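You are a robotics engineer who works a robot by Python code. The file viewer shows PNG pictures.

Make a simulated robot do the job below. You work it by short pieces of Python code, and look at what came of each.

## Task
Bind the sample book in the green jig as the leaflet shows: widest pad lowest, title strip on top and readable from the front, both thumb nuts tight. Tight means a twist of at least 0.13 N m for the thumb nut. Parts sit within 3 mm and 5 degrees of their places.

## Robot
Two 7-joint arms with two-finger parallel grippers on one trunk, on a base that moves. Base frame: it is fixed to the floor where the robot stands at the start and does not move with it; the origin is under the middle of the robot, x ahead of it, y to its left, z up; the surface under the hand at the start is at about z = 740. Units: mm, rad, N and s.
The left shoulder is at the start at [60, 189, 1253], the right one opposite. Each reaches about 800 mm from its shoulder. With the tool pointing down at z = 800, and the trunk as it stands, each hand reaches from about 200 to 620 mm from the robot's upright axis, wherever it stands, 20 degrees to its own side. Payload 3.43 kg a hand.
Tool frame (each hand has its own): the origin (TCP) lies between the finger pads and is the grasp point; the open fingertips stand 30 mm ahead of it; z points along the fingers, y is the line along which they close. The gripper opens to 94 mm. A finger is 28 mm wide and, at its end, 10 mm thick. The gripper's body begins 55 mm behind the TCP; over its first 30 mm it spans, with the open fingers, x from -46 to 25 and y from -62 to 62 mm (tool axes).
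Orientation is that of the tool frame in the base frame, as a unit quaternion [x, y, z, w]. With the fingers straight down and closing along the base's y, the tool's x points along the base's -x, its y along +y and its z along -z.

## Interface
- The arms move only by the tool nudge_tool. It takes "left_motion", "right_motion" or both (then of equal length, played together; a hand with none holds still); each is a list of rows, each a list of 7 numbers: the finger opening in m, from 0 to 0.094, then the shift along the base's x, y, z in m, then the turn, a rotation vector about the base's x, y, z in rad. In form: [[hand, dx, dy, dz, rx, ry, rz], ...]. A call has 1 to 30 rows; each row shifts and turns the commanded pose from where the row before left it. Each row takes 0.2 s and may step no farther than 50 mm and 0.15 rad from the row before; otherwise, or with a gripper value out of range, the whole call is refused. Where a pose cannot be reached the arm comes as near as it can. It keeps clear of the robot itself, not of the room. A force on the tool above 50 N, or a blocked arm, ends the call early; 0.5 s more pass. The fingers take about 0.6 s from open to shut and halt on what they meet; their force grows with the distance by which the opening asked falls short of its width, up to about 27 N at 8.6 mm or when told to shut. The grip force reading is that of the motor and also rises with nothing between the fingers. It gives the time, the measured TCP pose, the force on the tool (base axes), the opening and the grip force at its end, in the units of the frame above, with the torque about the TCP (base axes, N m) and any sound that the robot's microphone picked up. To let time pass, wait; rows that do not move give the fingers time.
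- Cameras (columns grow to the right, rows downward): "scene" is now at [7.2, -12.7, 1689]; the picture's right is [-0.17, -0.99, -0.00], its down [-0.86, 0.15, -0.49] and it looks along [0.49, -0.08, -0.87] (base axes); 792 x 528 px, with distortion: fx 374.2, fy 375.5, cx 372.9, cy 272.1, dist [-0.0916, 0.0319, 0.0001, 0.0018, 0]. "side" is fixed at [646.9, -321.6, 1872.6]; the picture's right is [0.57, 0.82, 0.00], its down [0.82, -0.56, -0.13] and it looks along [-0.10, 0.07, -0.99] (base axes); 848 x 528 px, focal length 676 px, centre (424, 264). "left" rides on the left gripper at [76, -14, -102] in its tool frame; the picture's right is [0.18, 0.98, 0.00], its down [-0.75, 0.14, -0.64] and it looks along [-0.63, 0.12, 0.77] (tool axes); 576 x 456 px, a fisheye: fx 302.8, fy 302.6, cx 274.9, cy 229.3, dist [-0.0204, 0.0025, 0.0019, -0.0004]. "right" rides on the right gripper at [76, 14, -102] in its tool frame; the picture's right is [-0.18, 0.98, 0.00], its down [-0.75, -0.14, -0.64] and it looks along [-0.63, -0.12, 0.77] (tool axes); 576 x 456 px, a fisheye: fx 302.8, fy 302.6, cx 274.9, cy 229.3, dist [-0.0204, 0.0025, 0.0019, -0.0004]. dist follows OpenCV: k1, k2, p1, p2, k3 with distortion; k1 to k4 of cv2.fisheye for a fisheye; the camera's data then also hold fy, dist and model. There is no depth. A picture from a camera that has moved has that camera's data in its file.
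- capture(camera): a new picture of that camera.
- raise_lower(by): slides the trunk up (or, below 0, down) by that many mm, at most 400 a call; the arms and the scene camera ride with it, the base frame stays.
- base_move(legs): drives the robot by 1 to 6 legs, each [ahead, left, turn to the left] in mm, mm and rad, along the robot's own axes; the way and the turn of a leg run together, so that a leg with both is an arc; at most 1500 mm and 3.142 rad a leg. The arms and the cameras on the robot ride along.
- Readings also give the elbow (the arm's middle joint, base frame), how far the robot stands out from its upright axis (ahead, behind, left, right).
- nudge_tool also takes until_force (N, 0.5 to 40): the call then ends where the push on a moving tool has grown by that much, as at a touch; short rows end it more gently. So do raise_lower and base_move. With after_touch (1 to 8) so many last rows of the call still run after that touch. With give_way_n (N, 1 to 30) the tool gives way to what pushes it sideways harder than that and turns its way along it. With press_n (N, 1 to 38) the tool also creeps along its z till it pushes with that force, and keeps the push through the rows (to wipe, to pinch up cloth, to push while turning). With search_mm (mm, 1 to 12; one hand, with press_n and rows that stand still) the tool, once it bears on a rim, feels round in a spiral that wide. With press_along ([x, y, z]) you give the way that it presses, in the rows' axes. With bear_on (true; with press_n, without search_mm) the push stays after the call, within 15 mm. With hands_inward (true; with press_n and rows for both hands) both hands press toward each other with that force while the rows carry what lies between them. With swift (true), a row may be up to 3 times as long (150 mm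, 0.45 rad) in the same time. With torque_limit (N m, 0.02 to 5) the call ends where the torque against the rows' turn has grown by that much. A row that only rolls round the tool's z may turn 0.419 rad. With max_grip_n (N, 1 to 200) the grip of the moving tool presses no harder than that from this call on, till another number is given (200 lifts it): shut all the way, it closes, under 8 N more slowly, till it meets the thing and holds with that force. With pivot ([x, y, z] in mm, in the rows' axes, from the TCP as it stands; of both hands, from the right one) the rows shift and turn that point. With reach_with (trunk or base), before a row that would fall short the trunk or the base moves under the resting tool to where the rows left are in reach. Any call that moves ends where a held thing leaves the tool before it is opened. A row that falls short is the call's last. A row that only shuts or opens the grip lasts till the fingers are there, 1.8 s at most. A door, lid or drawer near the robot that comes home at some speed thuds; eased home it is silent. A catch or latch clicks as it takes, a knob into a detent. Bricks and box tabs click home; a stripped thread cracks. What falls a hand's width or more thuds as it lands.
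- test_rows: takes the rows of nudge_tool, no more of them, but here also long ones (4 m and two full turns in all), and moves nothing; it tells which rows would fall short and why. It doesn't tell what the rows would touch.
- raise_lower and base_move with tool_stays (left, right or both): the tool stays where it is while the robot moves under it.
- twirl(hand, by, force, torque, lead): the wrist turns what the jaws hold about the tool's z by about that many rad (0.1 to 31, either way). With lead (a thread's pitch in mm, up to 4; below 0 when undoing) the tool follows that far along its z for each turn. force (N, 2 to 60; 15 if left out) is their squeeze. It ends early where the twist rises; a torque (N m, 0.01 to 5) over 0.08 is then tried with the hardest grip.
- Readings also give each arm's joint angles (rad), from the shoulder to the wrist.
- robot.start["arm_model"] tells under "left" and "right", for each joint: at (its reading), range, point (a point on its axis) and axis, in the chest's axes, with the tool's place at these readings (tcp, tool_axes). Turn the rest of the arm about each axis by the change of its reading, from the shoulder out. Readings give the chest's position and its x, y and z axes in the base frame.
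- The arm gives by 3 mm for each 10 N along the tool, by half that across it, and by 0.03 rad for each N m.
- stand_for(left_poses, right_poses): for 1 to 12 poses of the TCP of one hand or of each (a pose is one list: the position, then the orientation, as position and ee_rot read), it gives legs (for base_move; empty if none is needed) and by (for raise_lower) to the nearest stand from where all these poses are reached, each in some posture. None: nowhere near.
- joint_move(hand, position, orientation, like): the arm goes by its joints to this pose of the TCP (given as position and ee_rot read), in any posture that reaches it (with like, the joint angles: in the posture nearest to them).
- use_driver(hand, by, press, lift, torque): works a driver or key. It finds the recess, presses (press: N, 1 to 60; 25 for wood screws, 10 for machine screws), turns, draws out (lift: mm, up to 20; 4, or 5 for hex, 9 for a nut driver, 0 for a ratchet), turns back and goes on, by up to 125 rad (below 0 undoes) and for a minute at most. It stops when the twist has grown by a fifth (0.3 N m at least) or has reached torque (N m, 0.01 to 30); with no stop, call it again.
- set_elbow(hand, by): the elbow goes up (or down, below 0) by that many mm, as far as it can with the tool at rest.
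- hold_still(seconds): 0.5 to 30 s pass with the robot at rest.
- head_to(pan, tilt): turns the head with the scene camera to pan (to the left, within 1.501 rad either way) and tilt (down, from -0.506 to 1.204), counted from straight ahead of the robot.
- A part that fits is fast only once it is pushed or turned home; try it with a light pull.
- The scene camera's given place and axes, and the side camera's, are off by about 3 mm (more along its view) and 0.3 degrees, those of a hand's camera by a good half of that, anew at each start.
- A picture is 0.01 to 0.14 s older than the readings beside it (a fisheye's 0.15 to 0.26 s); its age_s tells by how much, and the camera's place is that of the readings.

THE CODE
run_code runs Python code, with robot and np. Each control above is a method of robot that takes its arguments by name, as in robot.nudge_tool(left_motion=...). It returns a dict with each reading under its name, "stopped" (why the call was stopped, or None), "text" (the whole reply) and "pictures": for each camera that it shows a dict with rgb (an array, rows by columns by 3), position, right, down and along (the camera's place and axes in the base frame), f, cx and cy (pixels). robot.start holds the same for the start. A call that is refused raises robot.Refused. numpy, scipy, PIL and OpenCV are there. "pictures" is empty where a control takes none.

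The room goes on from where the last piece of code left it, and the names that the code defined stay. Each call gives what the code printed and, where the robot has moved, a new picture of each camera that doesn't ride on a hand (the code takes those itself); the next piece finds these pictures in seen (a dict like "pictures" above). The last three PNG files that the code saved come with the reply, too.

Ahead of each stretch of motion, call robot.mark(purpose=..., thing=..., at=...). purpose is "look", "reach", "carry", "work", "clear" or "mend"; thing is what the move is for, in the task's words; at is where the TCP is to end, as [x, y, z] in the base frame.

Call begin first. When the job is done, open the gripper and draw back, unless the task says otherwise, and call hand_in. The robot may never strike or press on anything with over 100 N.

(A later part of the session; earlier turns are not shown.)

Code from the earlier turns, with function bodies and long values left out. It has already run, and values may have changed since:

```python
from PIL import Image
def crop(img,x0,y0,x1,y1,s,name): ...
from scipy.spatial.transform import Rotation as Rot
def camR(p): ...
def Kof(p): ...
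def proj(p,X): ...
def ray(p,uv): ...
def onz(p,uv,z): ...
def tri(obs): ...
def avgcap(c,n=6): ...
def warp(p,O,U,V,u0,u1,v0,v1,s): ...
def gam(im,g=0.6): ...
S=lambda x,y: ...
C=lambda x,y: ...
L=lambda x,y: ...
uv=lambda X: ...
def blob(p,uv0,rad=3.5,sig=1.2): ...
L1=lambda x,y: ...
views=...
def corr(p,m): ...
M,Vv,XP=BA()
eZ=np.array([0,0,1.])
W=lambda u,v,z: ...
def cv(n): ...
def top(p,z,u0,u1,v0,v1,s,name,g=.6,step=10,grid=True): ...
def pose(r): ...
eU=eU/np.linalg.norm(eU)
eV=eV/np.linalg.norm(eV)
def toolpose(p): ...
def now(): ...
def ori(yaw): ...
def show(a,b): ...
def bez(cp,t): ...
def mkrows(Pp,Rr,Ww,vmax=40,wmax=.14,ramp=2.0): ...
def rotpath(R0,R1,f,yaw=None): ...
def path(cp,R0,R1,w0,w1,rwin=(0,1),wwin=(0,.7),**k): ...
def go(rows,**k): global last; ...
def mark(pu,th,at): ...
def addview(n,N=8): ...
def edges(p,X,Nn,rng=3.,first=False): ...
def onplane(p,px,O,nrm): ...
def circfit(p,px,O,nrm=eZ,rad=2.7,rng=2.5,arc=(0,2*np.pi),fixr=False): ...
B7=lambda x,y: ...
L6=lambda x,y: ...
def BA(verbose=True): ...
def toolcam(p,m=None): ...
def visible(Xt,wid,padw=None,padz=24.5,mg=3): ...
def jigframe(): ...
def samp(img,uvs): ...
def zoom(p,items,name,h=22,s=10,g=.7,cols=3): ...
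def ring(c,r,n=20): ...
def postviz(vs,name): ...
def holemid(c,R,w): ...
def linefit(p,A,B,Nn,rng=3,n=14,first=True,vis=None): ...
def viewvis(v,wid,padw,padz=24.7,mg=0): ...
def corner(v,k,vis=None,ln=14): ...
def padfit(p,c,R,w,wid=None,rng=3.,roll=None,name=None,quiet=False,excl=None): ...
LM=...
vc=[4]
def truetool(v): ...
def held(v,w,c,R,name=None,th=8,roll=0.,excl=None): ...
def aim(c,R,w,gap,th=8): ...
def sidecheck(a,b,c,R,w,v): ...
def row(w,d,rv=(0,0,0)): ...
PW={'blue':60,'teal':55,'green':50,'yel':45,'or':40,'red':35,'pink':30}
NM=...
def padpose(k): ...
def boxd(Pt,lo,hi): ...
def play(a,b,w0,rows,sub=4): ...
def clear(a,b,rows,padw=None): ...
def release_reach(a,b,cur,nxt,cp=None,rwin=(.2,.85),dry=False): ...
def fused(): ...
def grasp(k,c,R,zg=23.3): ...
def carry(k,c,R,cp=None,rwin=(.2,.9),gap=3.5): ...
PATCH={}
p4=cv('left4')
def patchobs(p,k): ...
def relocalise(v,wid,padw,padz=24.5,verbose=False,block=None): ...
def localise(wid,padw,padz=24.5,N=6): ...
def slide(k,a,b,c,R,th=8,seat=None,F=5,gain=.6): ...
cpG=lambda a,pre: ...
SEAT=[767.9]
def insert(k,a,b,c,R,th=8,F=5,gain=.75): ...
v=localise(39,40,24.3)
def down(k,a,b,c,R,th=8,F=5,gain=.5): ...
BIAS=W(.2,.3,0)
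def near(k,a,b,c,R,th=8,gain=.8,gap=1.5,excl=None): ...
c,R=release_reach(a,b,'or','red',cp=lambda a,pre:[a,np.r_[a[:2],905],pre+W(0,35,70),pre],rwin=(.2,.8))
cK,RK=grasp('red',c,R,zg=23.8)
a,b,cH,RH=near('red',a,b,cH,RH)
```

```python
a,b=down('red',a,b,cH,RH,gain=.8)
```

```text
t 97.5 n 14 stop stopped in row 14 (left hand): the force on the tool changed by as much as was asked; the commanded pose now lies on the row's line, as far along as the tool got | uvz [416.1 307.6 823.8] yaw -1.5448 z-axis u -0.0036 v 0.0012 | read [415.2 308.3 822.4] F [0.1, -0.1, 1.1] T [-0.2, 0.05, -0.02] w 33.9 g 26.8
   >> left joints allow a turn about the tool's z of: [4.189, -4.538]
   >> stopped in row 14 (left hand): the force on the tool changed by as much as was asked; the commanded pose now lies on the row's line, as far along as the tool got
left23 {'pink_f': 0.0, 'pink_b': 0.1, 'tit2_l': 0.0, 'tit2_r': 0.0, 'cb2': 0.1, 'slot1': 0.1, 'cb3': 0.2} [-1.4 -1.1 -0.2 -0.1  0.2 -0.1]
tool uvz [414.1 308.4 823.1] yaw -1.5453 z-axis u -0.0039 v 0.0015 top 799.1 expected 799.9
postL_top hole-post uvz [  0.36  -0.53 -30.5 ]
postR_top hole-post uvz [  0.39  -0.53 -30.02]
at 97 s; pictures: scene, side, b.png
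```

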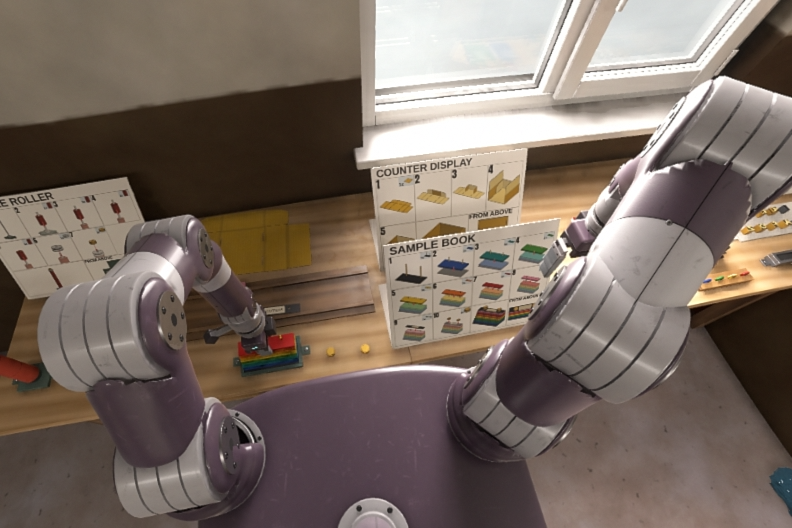

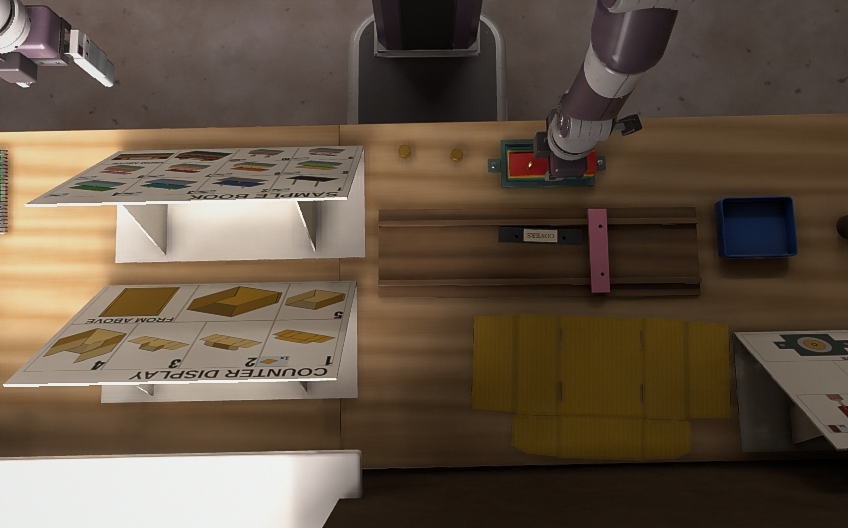

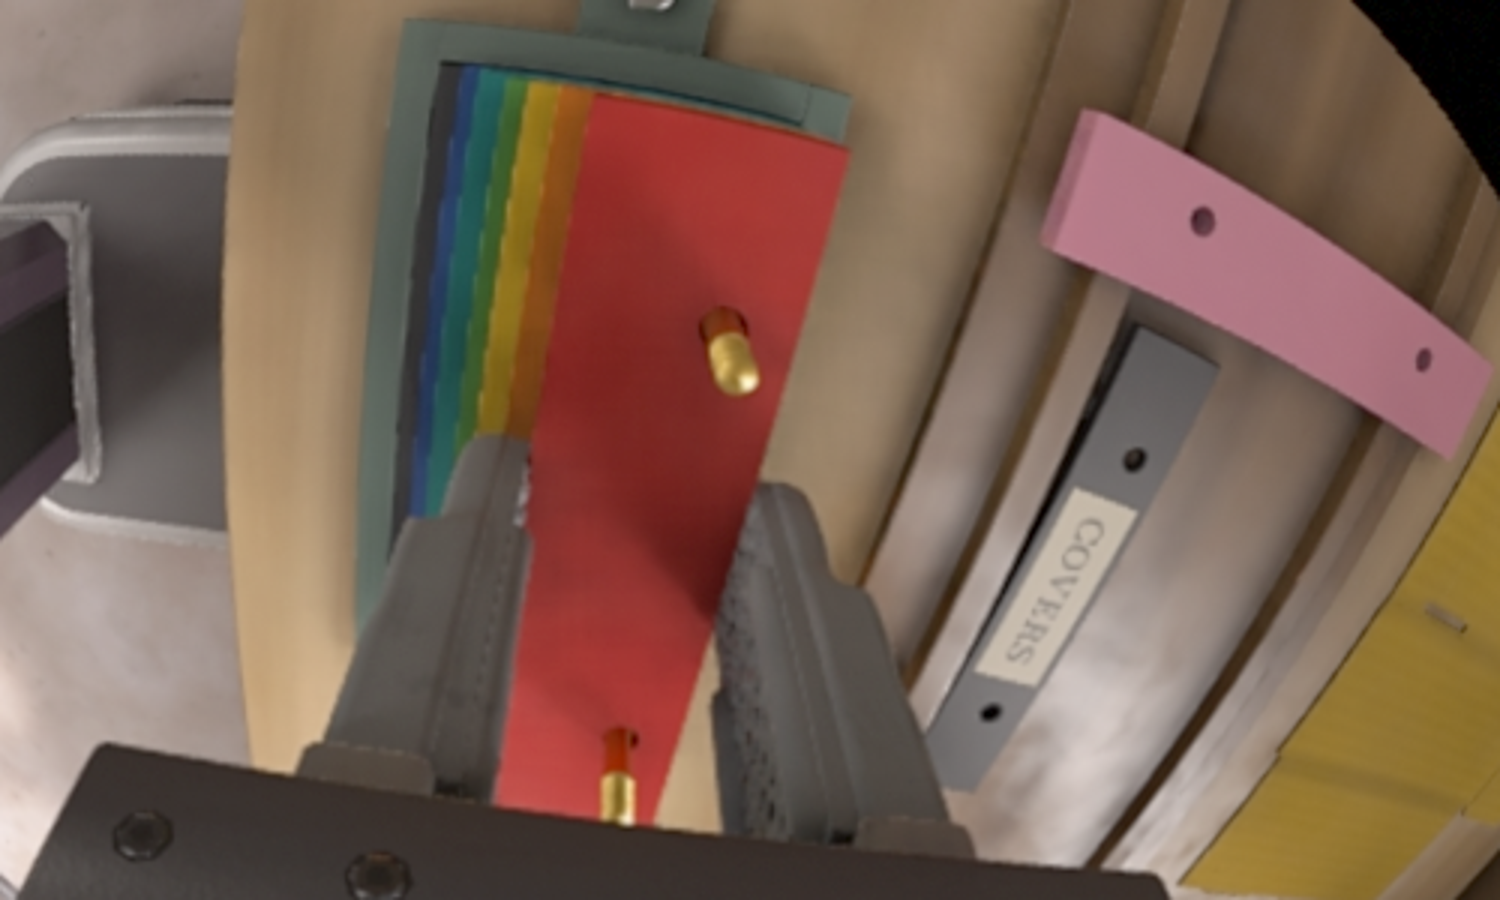

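```python
SEAT[0]=799.6
p22=cv('left22')
for k in list(PATCH): X,h,_=PATCH[k]; PATCH[k]=(X,h if k!='jo_fl' else 4.5,'left22')
PATCH['ji_fl']=(W(364.8,378.8,752.5),4.5,'left22')
PATCH['tab_f']=(onz(p4,L1(698,38),752.5),5.5,'left22')
keep=LM[:]; LM.clear(); sv=Vv['left21'].copy(); print(show(*truetool('left21'))); Vv['left21']=np.zeros(6); relocalise('left21',34,35,24); print(show(*truetool('left21'))); Vv['left21']=sv; LM.extend(keep)
c,R=release_reach(a,b,'red','pink',cp=lambda a,pre:[a,np.r_[a[:2],900],pre+W(-10,-5,70),pre],rwin=(.18,.88))
assert np.abs(c-[0,0,45]).max()<4
PK=avgcap('left',8); vc[0]+=1; vpk=f'left{vc[0]}'; views[vpk]=('left',PK); Vv[vpk]=np.zeros(6)
Image.fromarray(gam(PK['rgb'],.6)).resize((1440,1140),Image.BICUBIC).save('c.png')
cK,RK=grasp('pink',c,R,zg=23.8)
a,b,cH,RH=carry('pink',cK,RK,cp=lambda a,tg:[a,np.r_[a[:2],880],np.r_[(.85*a+.15*tg)[:2],882],np.r_[tg[:2],885],tg],rwin=(.15,.88),gap=4)
a,b,cH,RH=near('pink',a,b,cH,RH)
```

```text
uvz [414.4 309.2 860.1] yaw -1.5470 z-axis u -0.0054 v 0.0005
left21 {'jo_bl': 0.2, 'tab_b': 0.2, 'cb1': 0.1, 'cb2': 0.2, 'slot1': 0.1, 'slot2': 0.2, 'cb3': 0.2, 'ji_fl': 0.3, 'tab_f': 0.3} [ 0.4  2.  -0.3  0.4  0.2  0.3]
uvz [414.4 309.1 859.9] yaw -1.5467 z-axis u -0.0048 v 0.0013
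clearance hand-posts 20.0  leaflet 264.1  load-posts 999.0
every row is in reach
t 98.1 n 1 stop None | uvz [415.5 310.2 822.6] yaw -1.5432 z-axis u -0.0029 v 0.0105 | read [413.6 309.6 822.2] F [0.5, -0.5, -0.9] T [-0.01, 0.01, 0.04] w 41.9 g 0.1
   >> left joints allow a turn about the tool's z of: [4.189, -4.538]
t 101.6 n 15 stop None | uvz [551.8 387.5 807.3] yaw 0.0127 z-axis u -0.0054 v -0.0038 | read [552.3 388.1 806.7] F [-0.5, 0.7, 0.3] T [-0.02, -0.03, -0.02] w 36.0 g 0.1
   >> left joints allow a turn about the tool's z of: [2.793, -3.142]
padfit c [-0.4   0.36 45.02] rv [-0.0036 -0.0026  0.0036] eb -0.11 hr 3.26 n 178 mad 0.08
t 102.6 n 4 stop None | uvz [553.  387.7 785.8] yaw 0.0117 z-axis u -0.0057 v -0.0019 | read [552.3 387.4 785.8] F [-0.2, 0.0, -0.7] T [0.01, 0.05, -0.01] w 36.0 g 0.0
   >> left joints allow a turn about the tool's z of: [2.793, -3.142]
t 103.2 n 1 stop None | uvz [552.8 387.5 785.9] yaw 0.0116 z-axis u -0.0064 v -0.0013 | read [552.1 387.1 785.9] F [-0.6, 0.6, -0.2] T [0.0, 0.01, 0.01] w 28.9 g 27.1
   >> left joints allow a turn about the tool's z of: [2.793, -3.142]
padfit c [ 0.25  0.45 23.67] rv [ 0.     -0.0021  0.0009] eb -0.12 hr 3.29 n 121 mad 0.08
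clearance hand-posts 24.8  leaflet 240.4  load-posts 8.6
every row is in reach
t 106.8 n 16 stop None | uvz [416.2 309.6 858. ] yaw -1.5489 z-axis u 0.0013 v -0.0050 | read [416.7 308.  857.6] F [0.4, 0.3, 0.0] T [-0.07, 0.01, 0.02] w 28.9 g 27.0
   >> left joints allow a turn about the tool's z of: [4.189, -6.283]
left25 {'tit2_l': 0.0, 'tit2_r': 0.1, 'jo_bl': 0.2, 'tab_b': 0.3, 'cb1': 0.1, 'cb2': 0.2, 'slot1': 0.0, 'slot2': 0.0, 'cb3': 0.0, 'ji_fl': 0.2, 'tab_f': 0.1} [-0.4  1.  -0.5 -0.1  0.5 -0.1]
padfit c [-0.22  0.48 24.56] rv [ 0.     -0.0152  0.0016] eb 0.05 hr 3.31 n 121 mad 0.10
postL_top hole-post uvz [-0.23  0.48  4.51]
postR_top hole-post uvz [-0.66  0.48  6.12]
tool uvz [415.7 309.  859.2] yaw -1.5502 z-axis u 0.0007 v -0.0048
pad  uvz [416.2 308.6 834.7] yaw -1.5518 z-axis u 0.0009 v -0.0200
side hole R [420.9 268.3 835.5] [421.  268.7 835.5]
t 107.6 n 2 stop None | uvz [416.8 309.7 854.6] yaw -1.5453 z-axis u 0.0031 v 0.0050 | read [415.7 308.4 853.3] F [0.1, 0.1, 0.0] T [-0.05, 0.03, -0.04] w 28.9 g 27.0
   >> left joints allow a turn about the tool's z of: [4.189, -4.538]
left26 {'tit2_l': 0.0, 'tit2_r': 0.1, 'jo_bl': 0.1, 'tab_b': 0.1, 'cb1': 0.1, 'cb2': 0.1, 'slot1': 0.1, 'slot2': 0.0, 'cb3': 0.2, 'ji_fl': 0.4, 'tab_f': 0.1} [-0.5  0.6  0.4 -0.   1.3 -0.5]
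padfit c [-0.25  0.47 24.58] rv [-0.     -0.0158  0.0016] eb 0.06 hr 3.31 n 121 mad 0.11
postL_top hole-post uvz [0.01 0.49 0.32]
postR_top hole-post uvz [-0.33  0.48  1.21]
tool uvz [416.  308.7 854.7] yaw -1.5489 z-axis u 0.0017 v 0.0048
pad  uvz [416.5 308.6 830.1] yaw -1.5506 z-axis u 0.0021 v -0.0110
side hole R [422.1 268.8 830.5] [421.3 268.7 830.5]
at 108 s; pictures: scene, side, c.png, b.png, a.png
```

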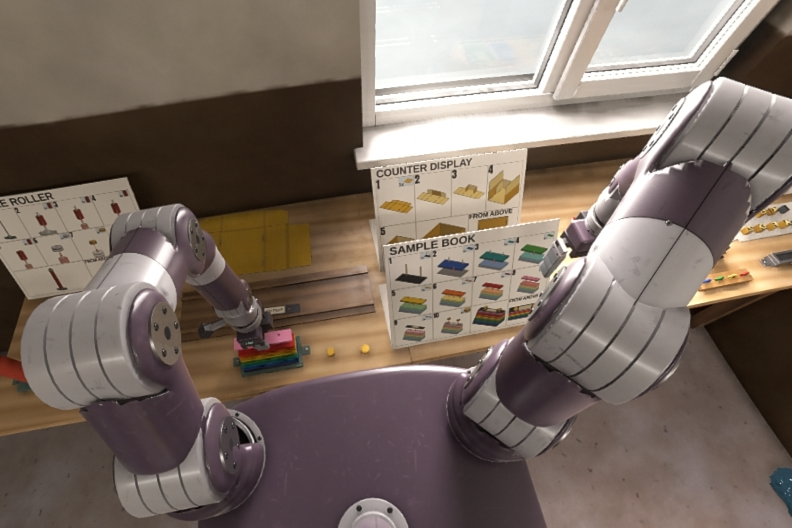

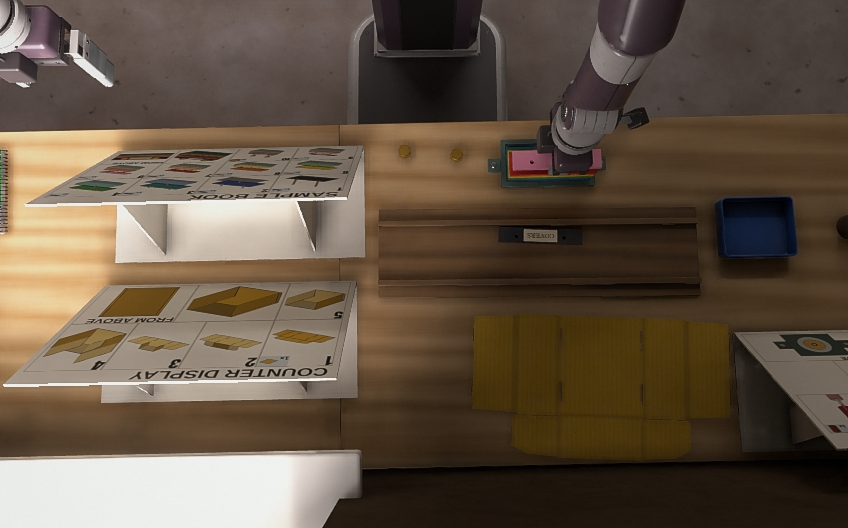

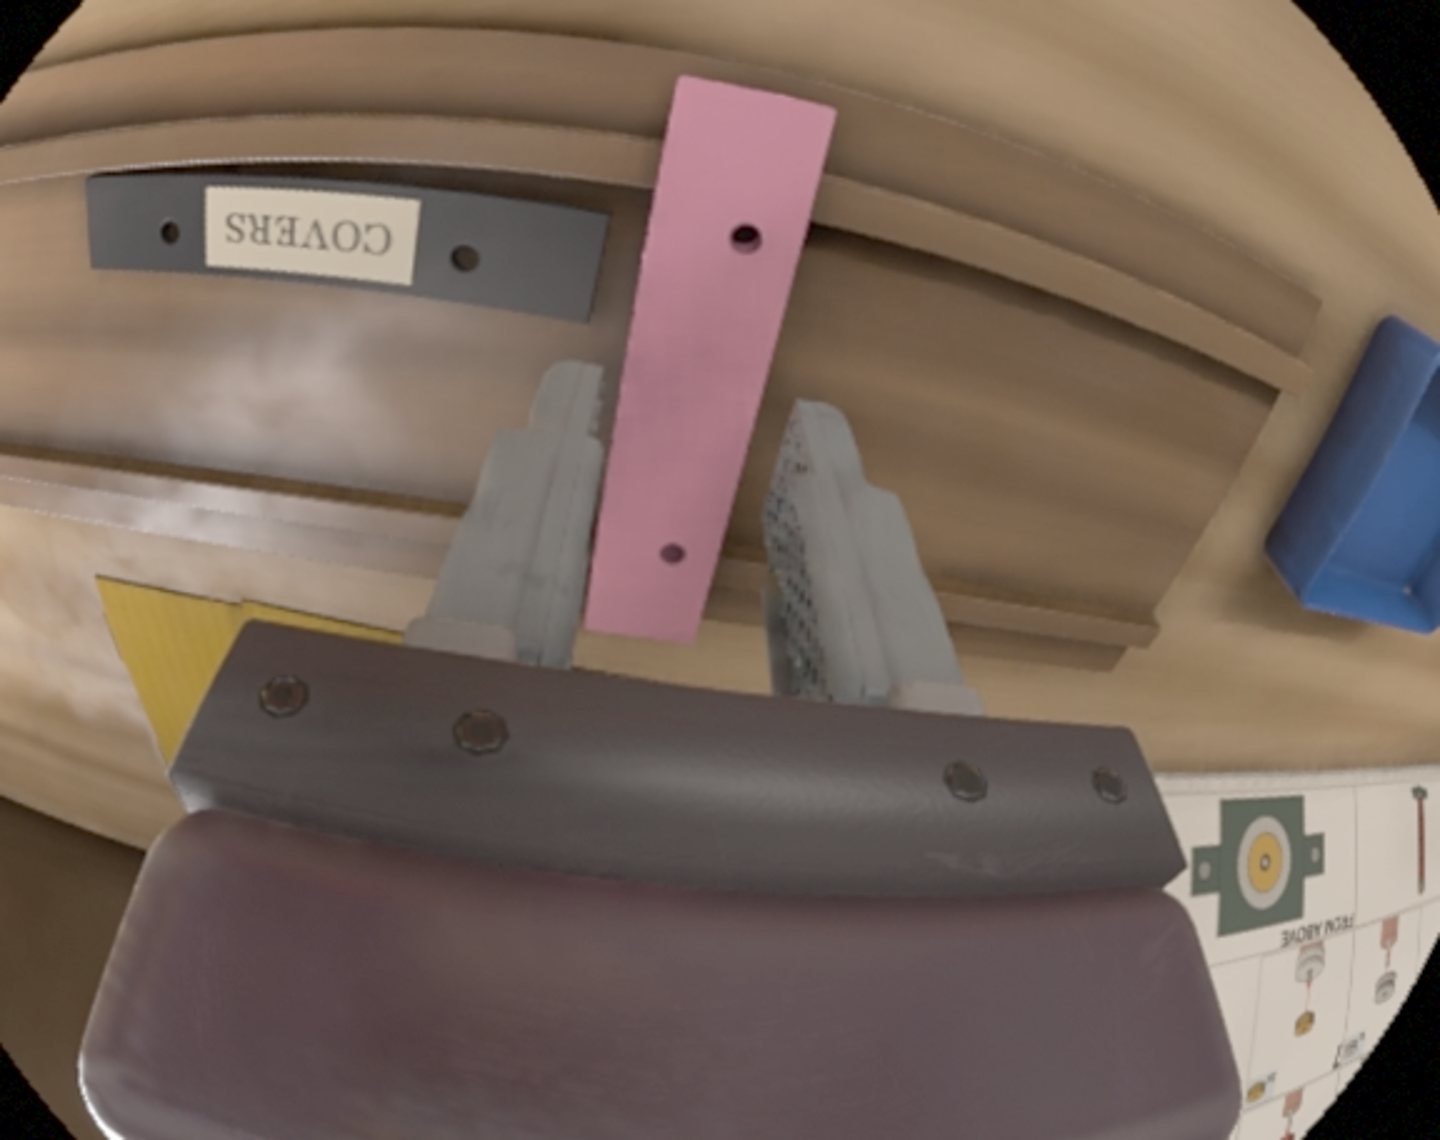

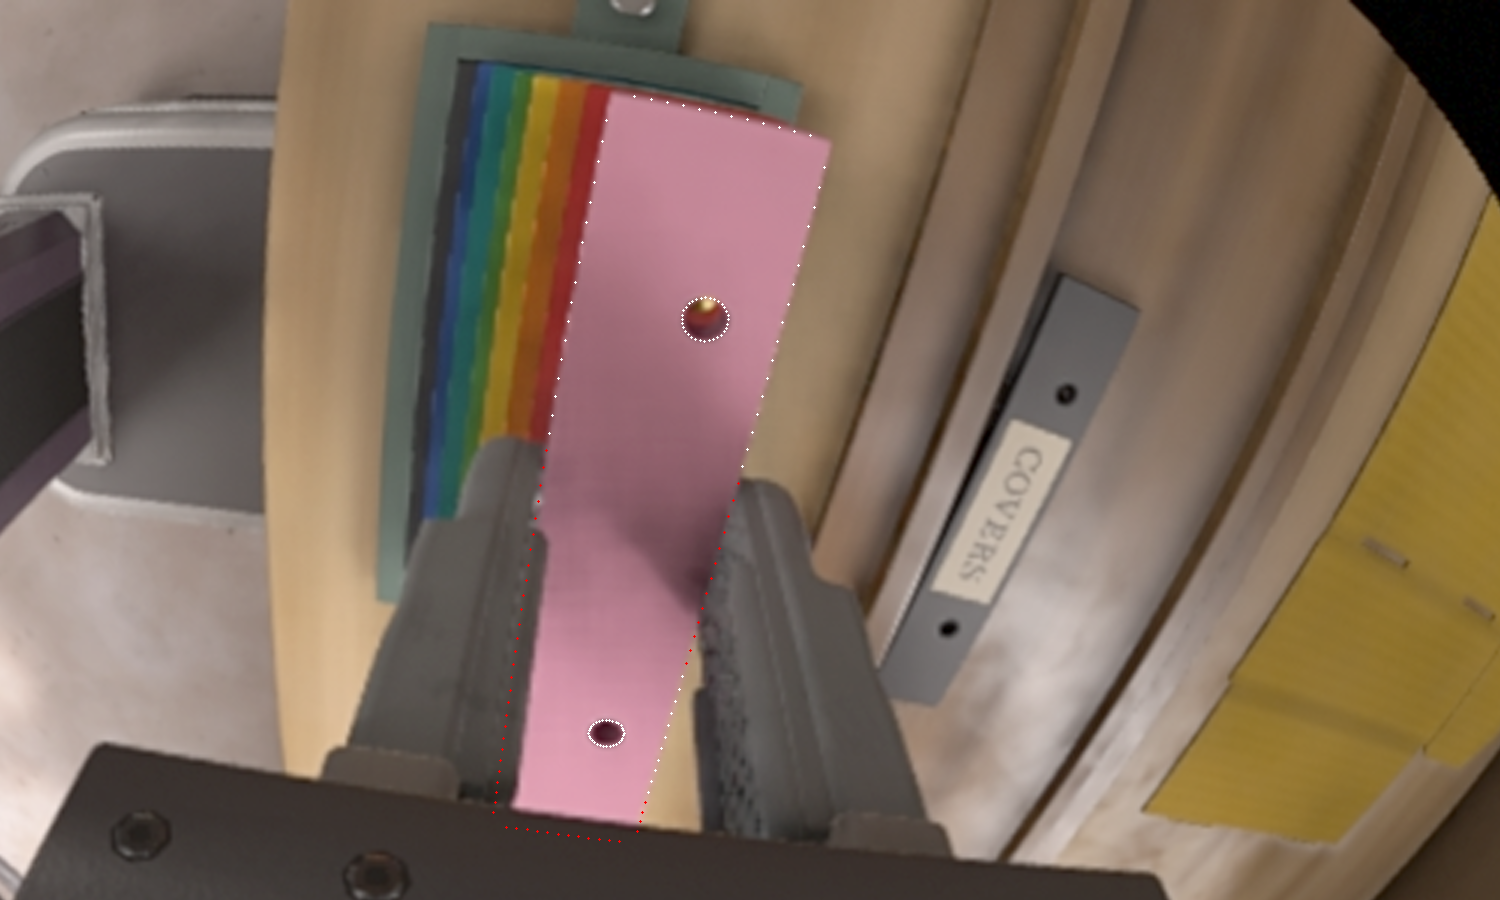

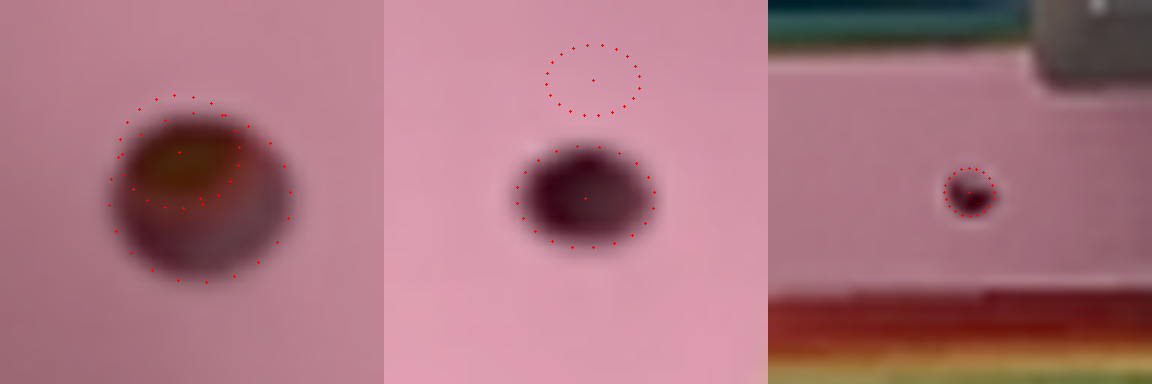

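```python
a,b=down('pink',a,b,(cK+cH)/2,RK,gain=.7)
LM.extend(['pink_f','pink_b']); pp=dict(PATCH); PATCH.clear(); relocalise(vpk,36,None); PATCH.update(pp); LM.remove('pink_f'); LM.remove('pink_b')
top(cv(vpk),755,490,560,215,375,9,'a.png',.5,step=5)
top(cv(vpk),751,490,560,215,375,9,'c.png',.5,step=5)
PW['tit']=25; NM['tit']='title strip'
d=XP['tit2_l']-XP['tit2_r']; d[2]=0; d/=np.linalg.norm(d); RT=Rot.from_matrix(np.array([d,np.cross(-eZ,d),-eZ]).T)
cT=(XP['tit2_l']+XP['tit2_r'])/2-RT.apply([0,1.5,0]); print(show(cT,RT))
a_,b_=truetool(vpk); c_,R_=padfit(toolcam(PK),b_.inv().apply(cT-a_),b_.inv()*RT,25); print(show(a_+b_.apply(c_),b_*R_))
```

```text
t 110.8 n 13 stop stopped in row 13 (left hand): the force on the tool changed by as much as was asked; the commanded pose now lies on the row's line, as far along as the tool got | uvz [416.4 308.2 830.7] yaw -1.5469 z-axis u 0.0031 v 0.0058 | read [416.2 307.  831.1] F [0.3, 0.5, -0.6] T [-0.02, -0.02, -0.02] w 28.9 g 27.1
   >> left joints allow a turn about the tool's z of: [4.189, -4.538]
   >> stopped in row 13 (left hand): the force on the tool changed by as much as was asked; the commanded pose now lies on the row's line, as far along as the tool got
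left27 {'tit2_l': 0.1, 'tit2_r': 0.0, 'cb2': 0.1, 'slot1': 0.2, 'cb3': 0.2, 'ji_fl': 0.1} [-0.4  0.9 -0.3  0.2  0.6 -0.3]
tool uvz [415.9 307.4 831.7] yaw -1.5487 z-axis u 0.0029 v 0.0052 top 807.6 expected 807.6
postL_top hole-post uvz [ -0.05  -0.43 -21.59]
postR_top hole-post uvz [ -0.31  -0.44 -21.83]
left24 {'tit2_l': 0.2, 'tit2_r': 0.1, 'pink_f': 0.0, 'pink_b': 0.0} [-0.2  0.2 -0.8  0.  -0.2  0.4]
uvz [526.4 293.1 750.9] yaw -1.5988 z-axis u 0.0000 v 0.0000
padfit c [ 26.18 -94.5   59.62] rv [-0.023  -0.0058  1.6142] eb 0.45 hr 2.85 n 170 mad 0.13
uvz [526.3 292.  749.2] yaw -1.5999 z-axis u 0.0131 v 0.0062
at 111 s; pictures: scene, side, b.png, a.png, c.png
```

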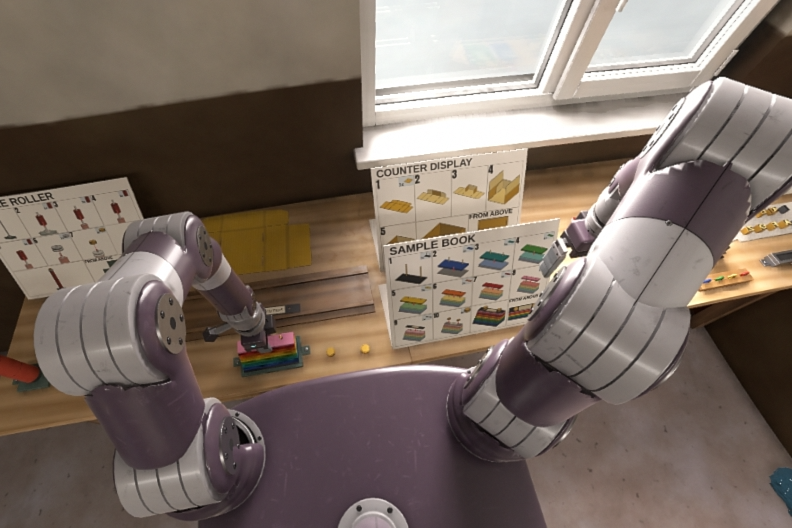

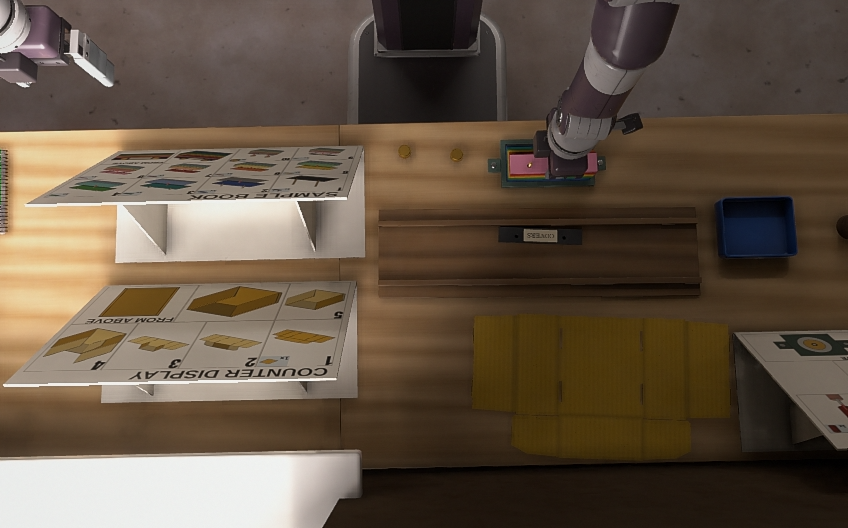

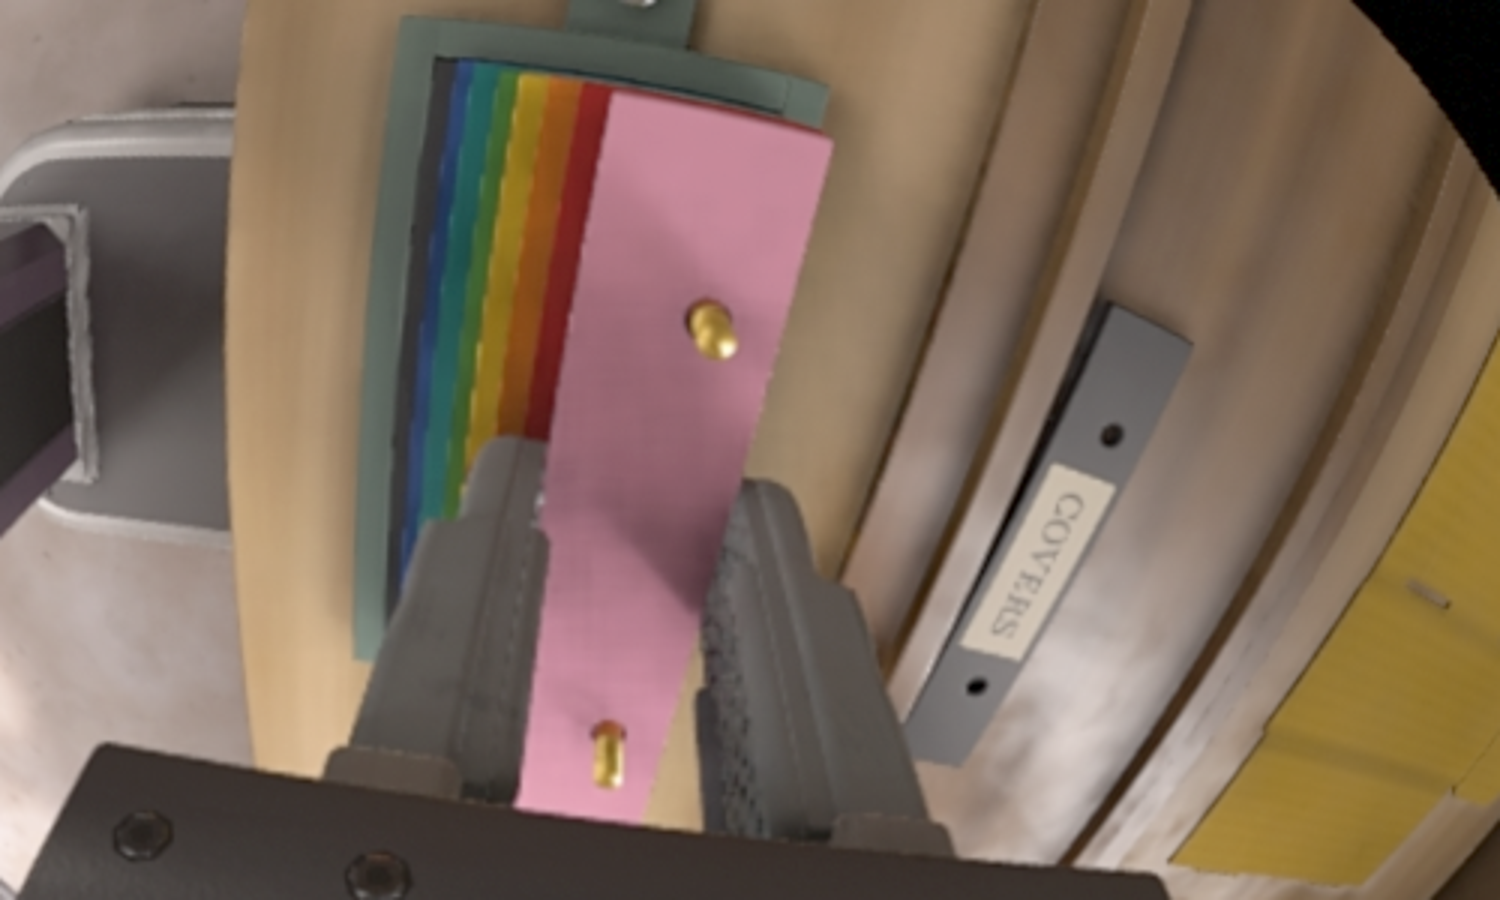

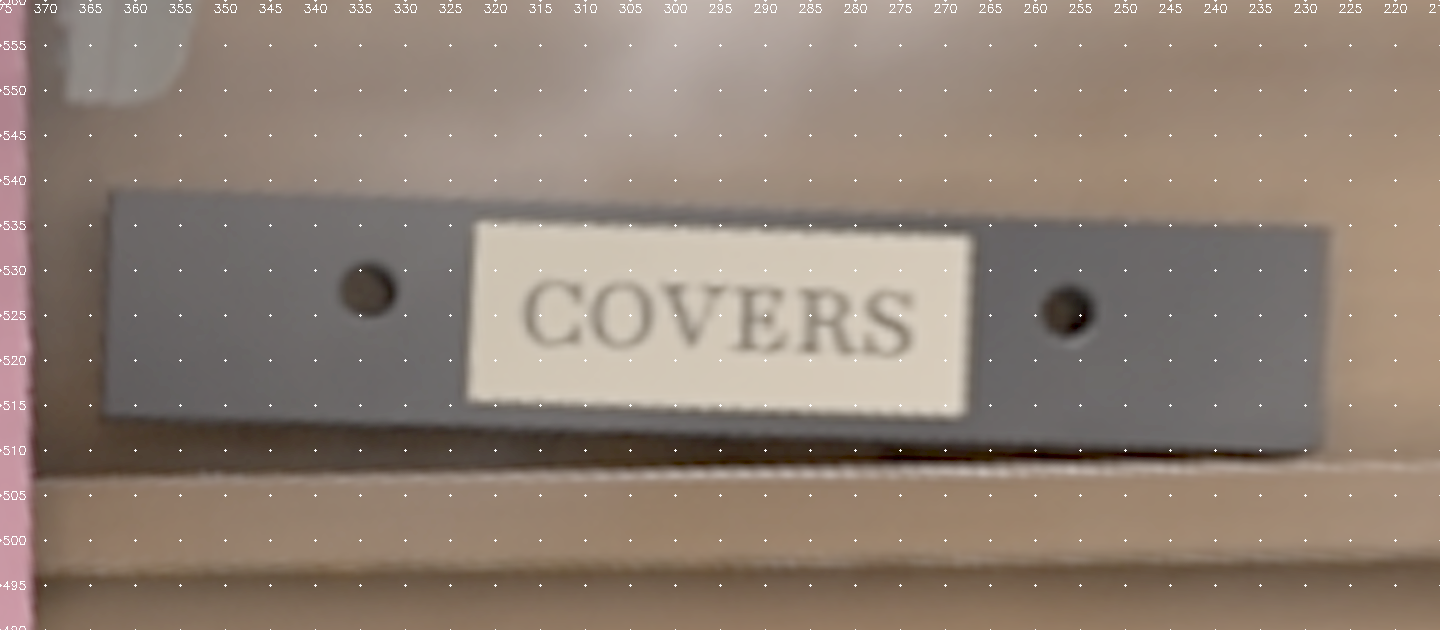

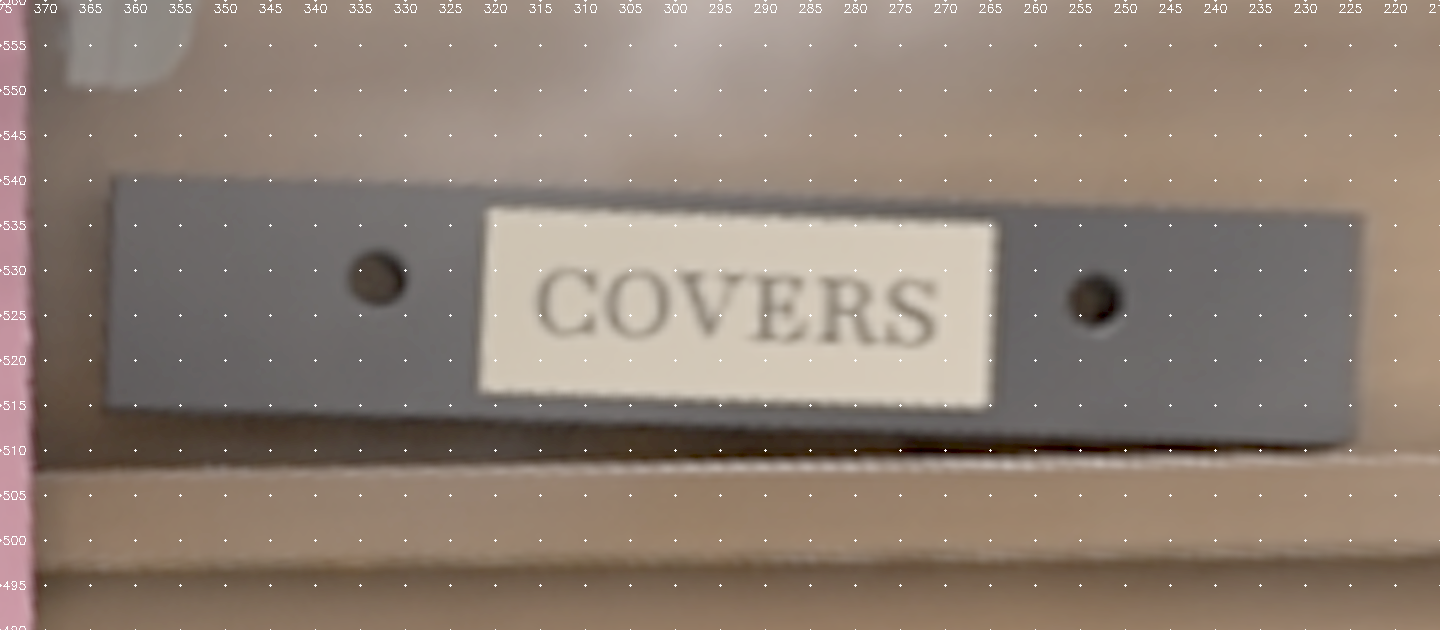

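```python
SEAT[0]=807.6; PW['tit']=26
cT=(XP['tit2_l']+XP['tit2_r'])/2-RT.apply([0,2,0])
wo=37; pre=cT+RT.apply([0,1.5+33/2,-42]); print(uv(pre))
rows=path([a,np.r_[a[:2],885],pre+W(-10,0,95),pre],b,RT,wo,33,wwin=(.45,.46),vmax=30)
print(clear(a,b,rows),robot.test_rows(left_motion=rows)['text'])
print([ (round(x@eU),round(x[2]-30)) for x,_,_ in play(a,b,0,rows,1)])
mark('clear','pink pad',a+eZ*30); go([row(wo,[0,0,0])])
mark('reach','title strip',pre-eZ*12); go(rows)
v=localise(33,None); a,b=truetool(v); print(show(a,b))
c,R=padfit(toolcam(views[v][1]),b.inv().apply(cT-a),b.inv()*RT,26,wid=33,roll=0,name='b.png',excl=lambda A,tag:(tag<2)&(np.abs(A[:,0])<31))
```

```text
[543.9 292.6 792.9]
clearance hand-posts 21.7  leaflet 249.1  load-posts 999.0
21.70996180410971 every row is in reach
[(417, 808), (427, 826), (451, 837), (477, 838), (503, 829), (524, 812), (538, 789), (543, 770), (544, 763)]
t 111.4 n 1 stop None | uvz [416.2 308.4 830.6] yaw -1.5468 z-axis u 0.0022 v 0.0063 | read [415.9 307.2 830.9] F [0.0, -0.4, 0.8] T [-0.01, -0.02, -0.01] w 36.9 g 0.1
   >> left joints allow a turn about the tool's z of: [4.189, -4.538]
t 113.5 n 9 stop None | uvz [546.6 293.4 793.6] yaw -1.5907 z-axis u -0.0043 v 0.0036 | read [546.4 293.5 791. ] F [0.0, -1.3, -0.1] T [-0.02, -0.03, -0.04] w 32.8 g 0.0
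   >> left joints allow a turn about the tool's z of: [1.396, -4.538]
left28 {'tit2_l': 0.0, 'cb2': 0.4, 'slot1': 0.3, 'slot2': 0.2, 'cb3': 0.2} [-1.   1.5 -0.3  0.1  0.9 -0.3]
uvz [545.4 291.9 795. ] yaw -1.5930 z-axis u -0.0053 v 0.0032
padfit c [ -0.89 -19.72  49.2 ] rv [-0.     -0.0377  0.0128] eb 0.37 hr 3.36 n 82 mad 0.17
at 114 s; pictures: scene, side, b.png
```

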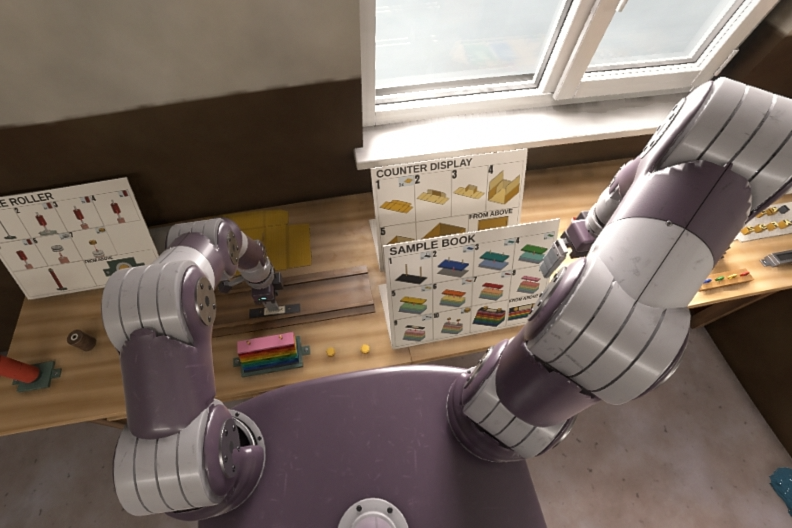

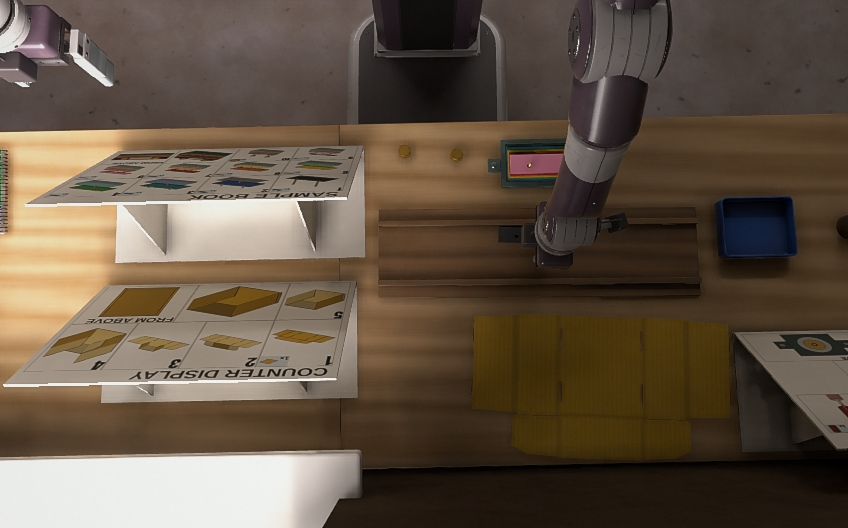

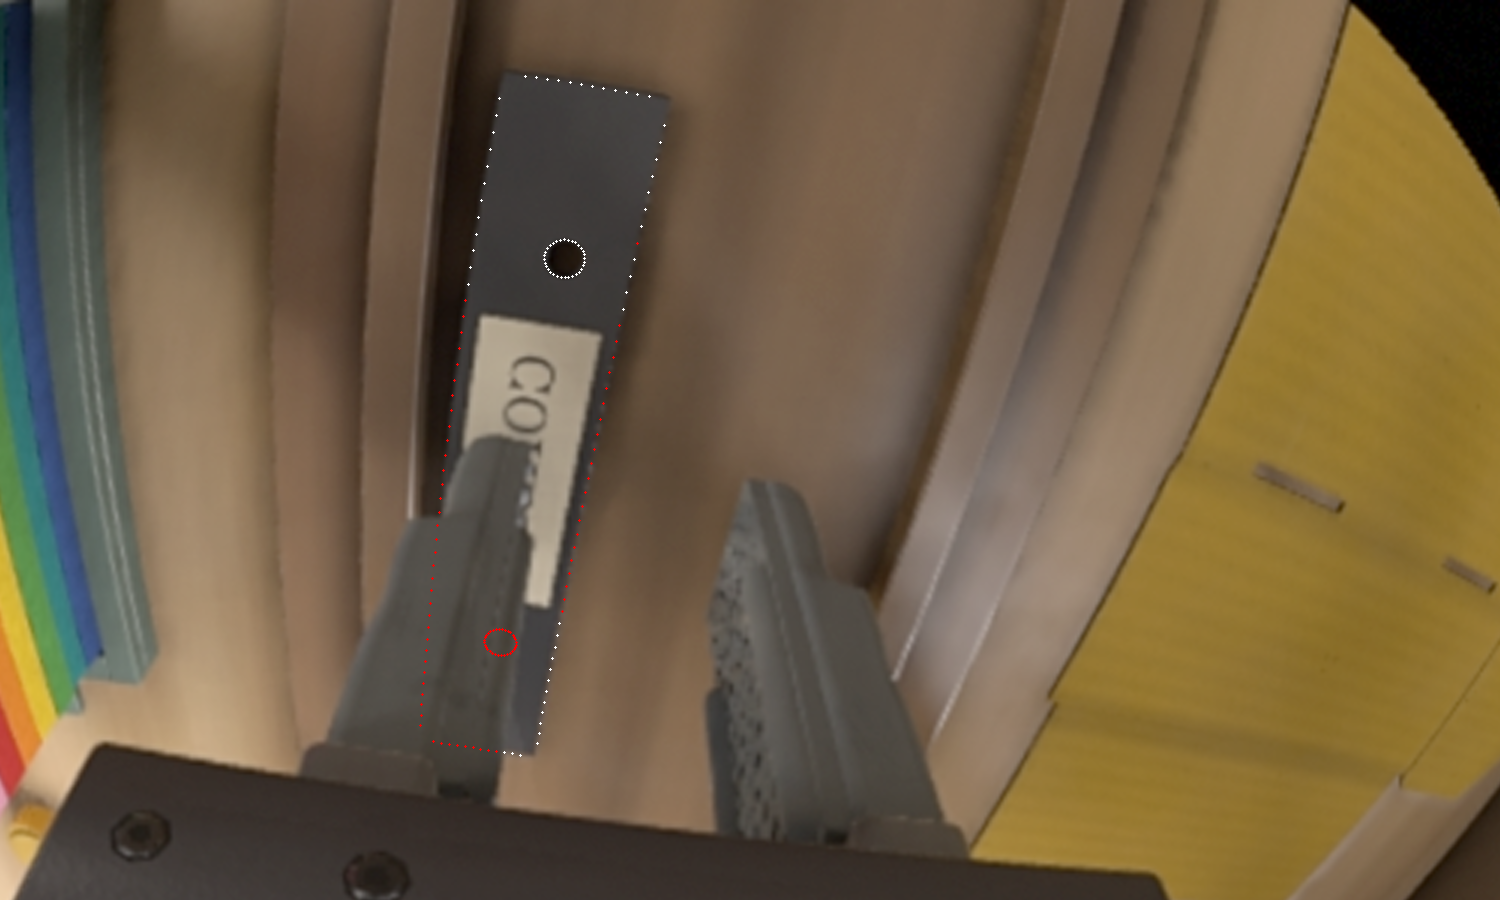

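```python
r=go([row(33,-4*eZ),row(33,-4*eZ),row(33,-2.5*eZ)]+[row(33,-1*eZ)]*9,until_force=2.5)
v=localise(33,None); a,b=truetool(v); print(show(a,b)); zc=a[2]
assert r['stopped'] is not None
ty=RT.apply([0,1,0])
mark('work','title strip',a+ty*19)
r=go([row(33,ty*s_) for s_ in(0,1,3,4,4,4,3)],press_n=4)
LM.remove('tit2_l'); LM.remove('tit2_r')
v=localise(33,None); a,b=truetool(v); print(show(a,b))
crop(gam(views[v][1]['rgb'],.6),66,0,566,300,3,'b.png')
top(cv(v),751,490,600,215,375,8,'c.png',.5,step=5)
```

```text
t 115.2 n 12 stop stopped in row 6 (left hand): the force on the tool changed by as much as was asked; the commanded pose now lies on the row's line, as far along as the tool got | uvz [544.6 293.1 780.4] yaw -1.5907 z-axis u -0.0027 v 0.0025 | read [544.7 292.1 779.3] F [-0.3, 0.3, 2.4] T [-0.01, 0.05, -0.03] w 32.8 g 0.0
   >> left joints allow a turn about the tool's z of: [1.396, -4.538]
   >> stopped in row 6 (left hand): the force on the tool changed by as much as was asked; the commanded pose now lies on the row's line, as far along as the tool got
left29 {'tit2_l': 0.0, 'cb2': 0.2, 'slot1': 0.1, 'cb3': 0.1} [-0.5  0.5  0.   0.   0.  -0.6]
uvz [544.1 292.5 780.8] yaw -1.5927 z-axis u -0.0011 v 0.0027
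t 117.0 n 7 stop None | uvz [564.3 291.6 782.2] yaw -1.5917 z-axis u -0.0062 v 0.0026 | read [563.7 292.1 780.9] F [-1.3, 0.9, 3.2] T [0.03, 0.09, -0.02] w 33.1 g 0.7
   >> left joints allow a turn about the tool's z of: [1.396, -4.538]
left30 {'cb2': 0.3, 'slot2': 1.0, 'cb3': 0.7} [-3.5 -0.  -0.8 -3.1  0.1 -1. ]
uvz [559.8 292.4 782.4] yaw -1.5950 z-axis u -0.0051 v 0.0110
at 117 s; pictures: scene, side, b.png, c.png
```

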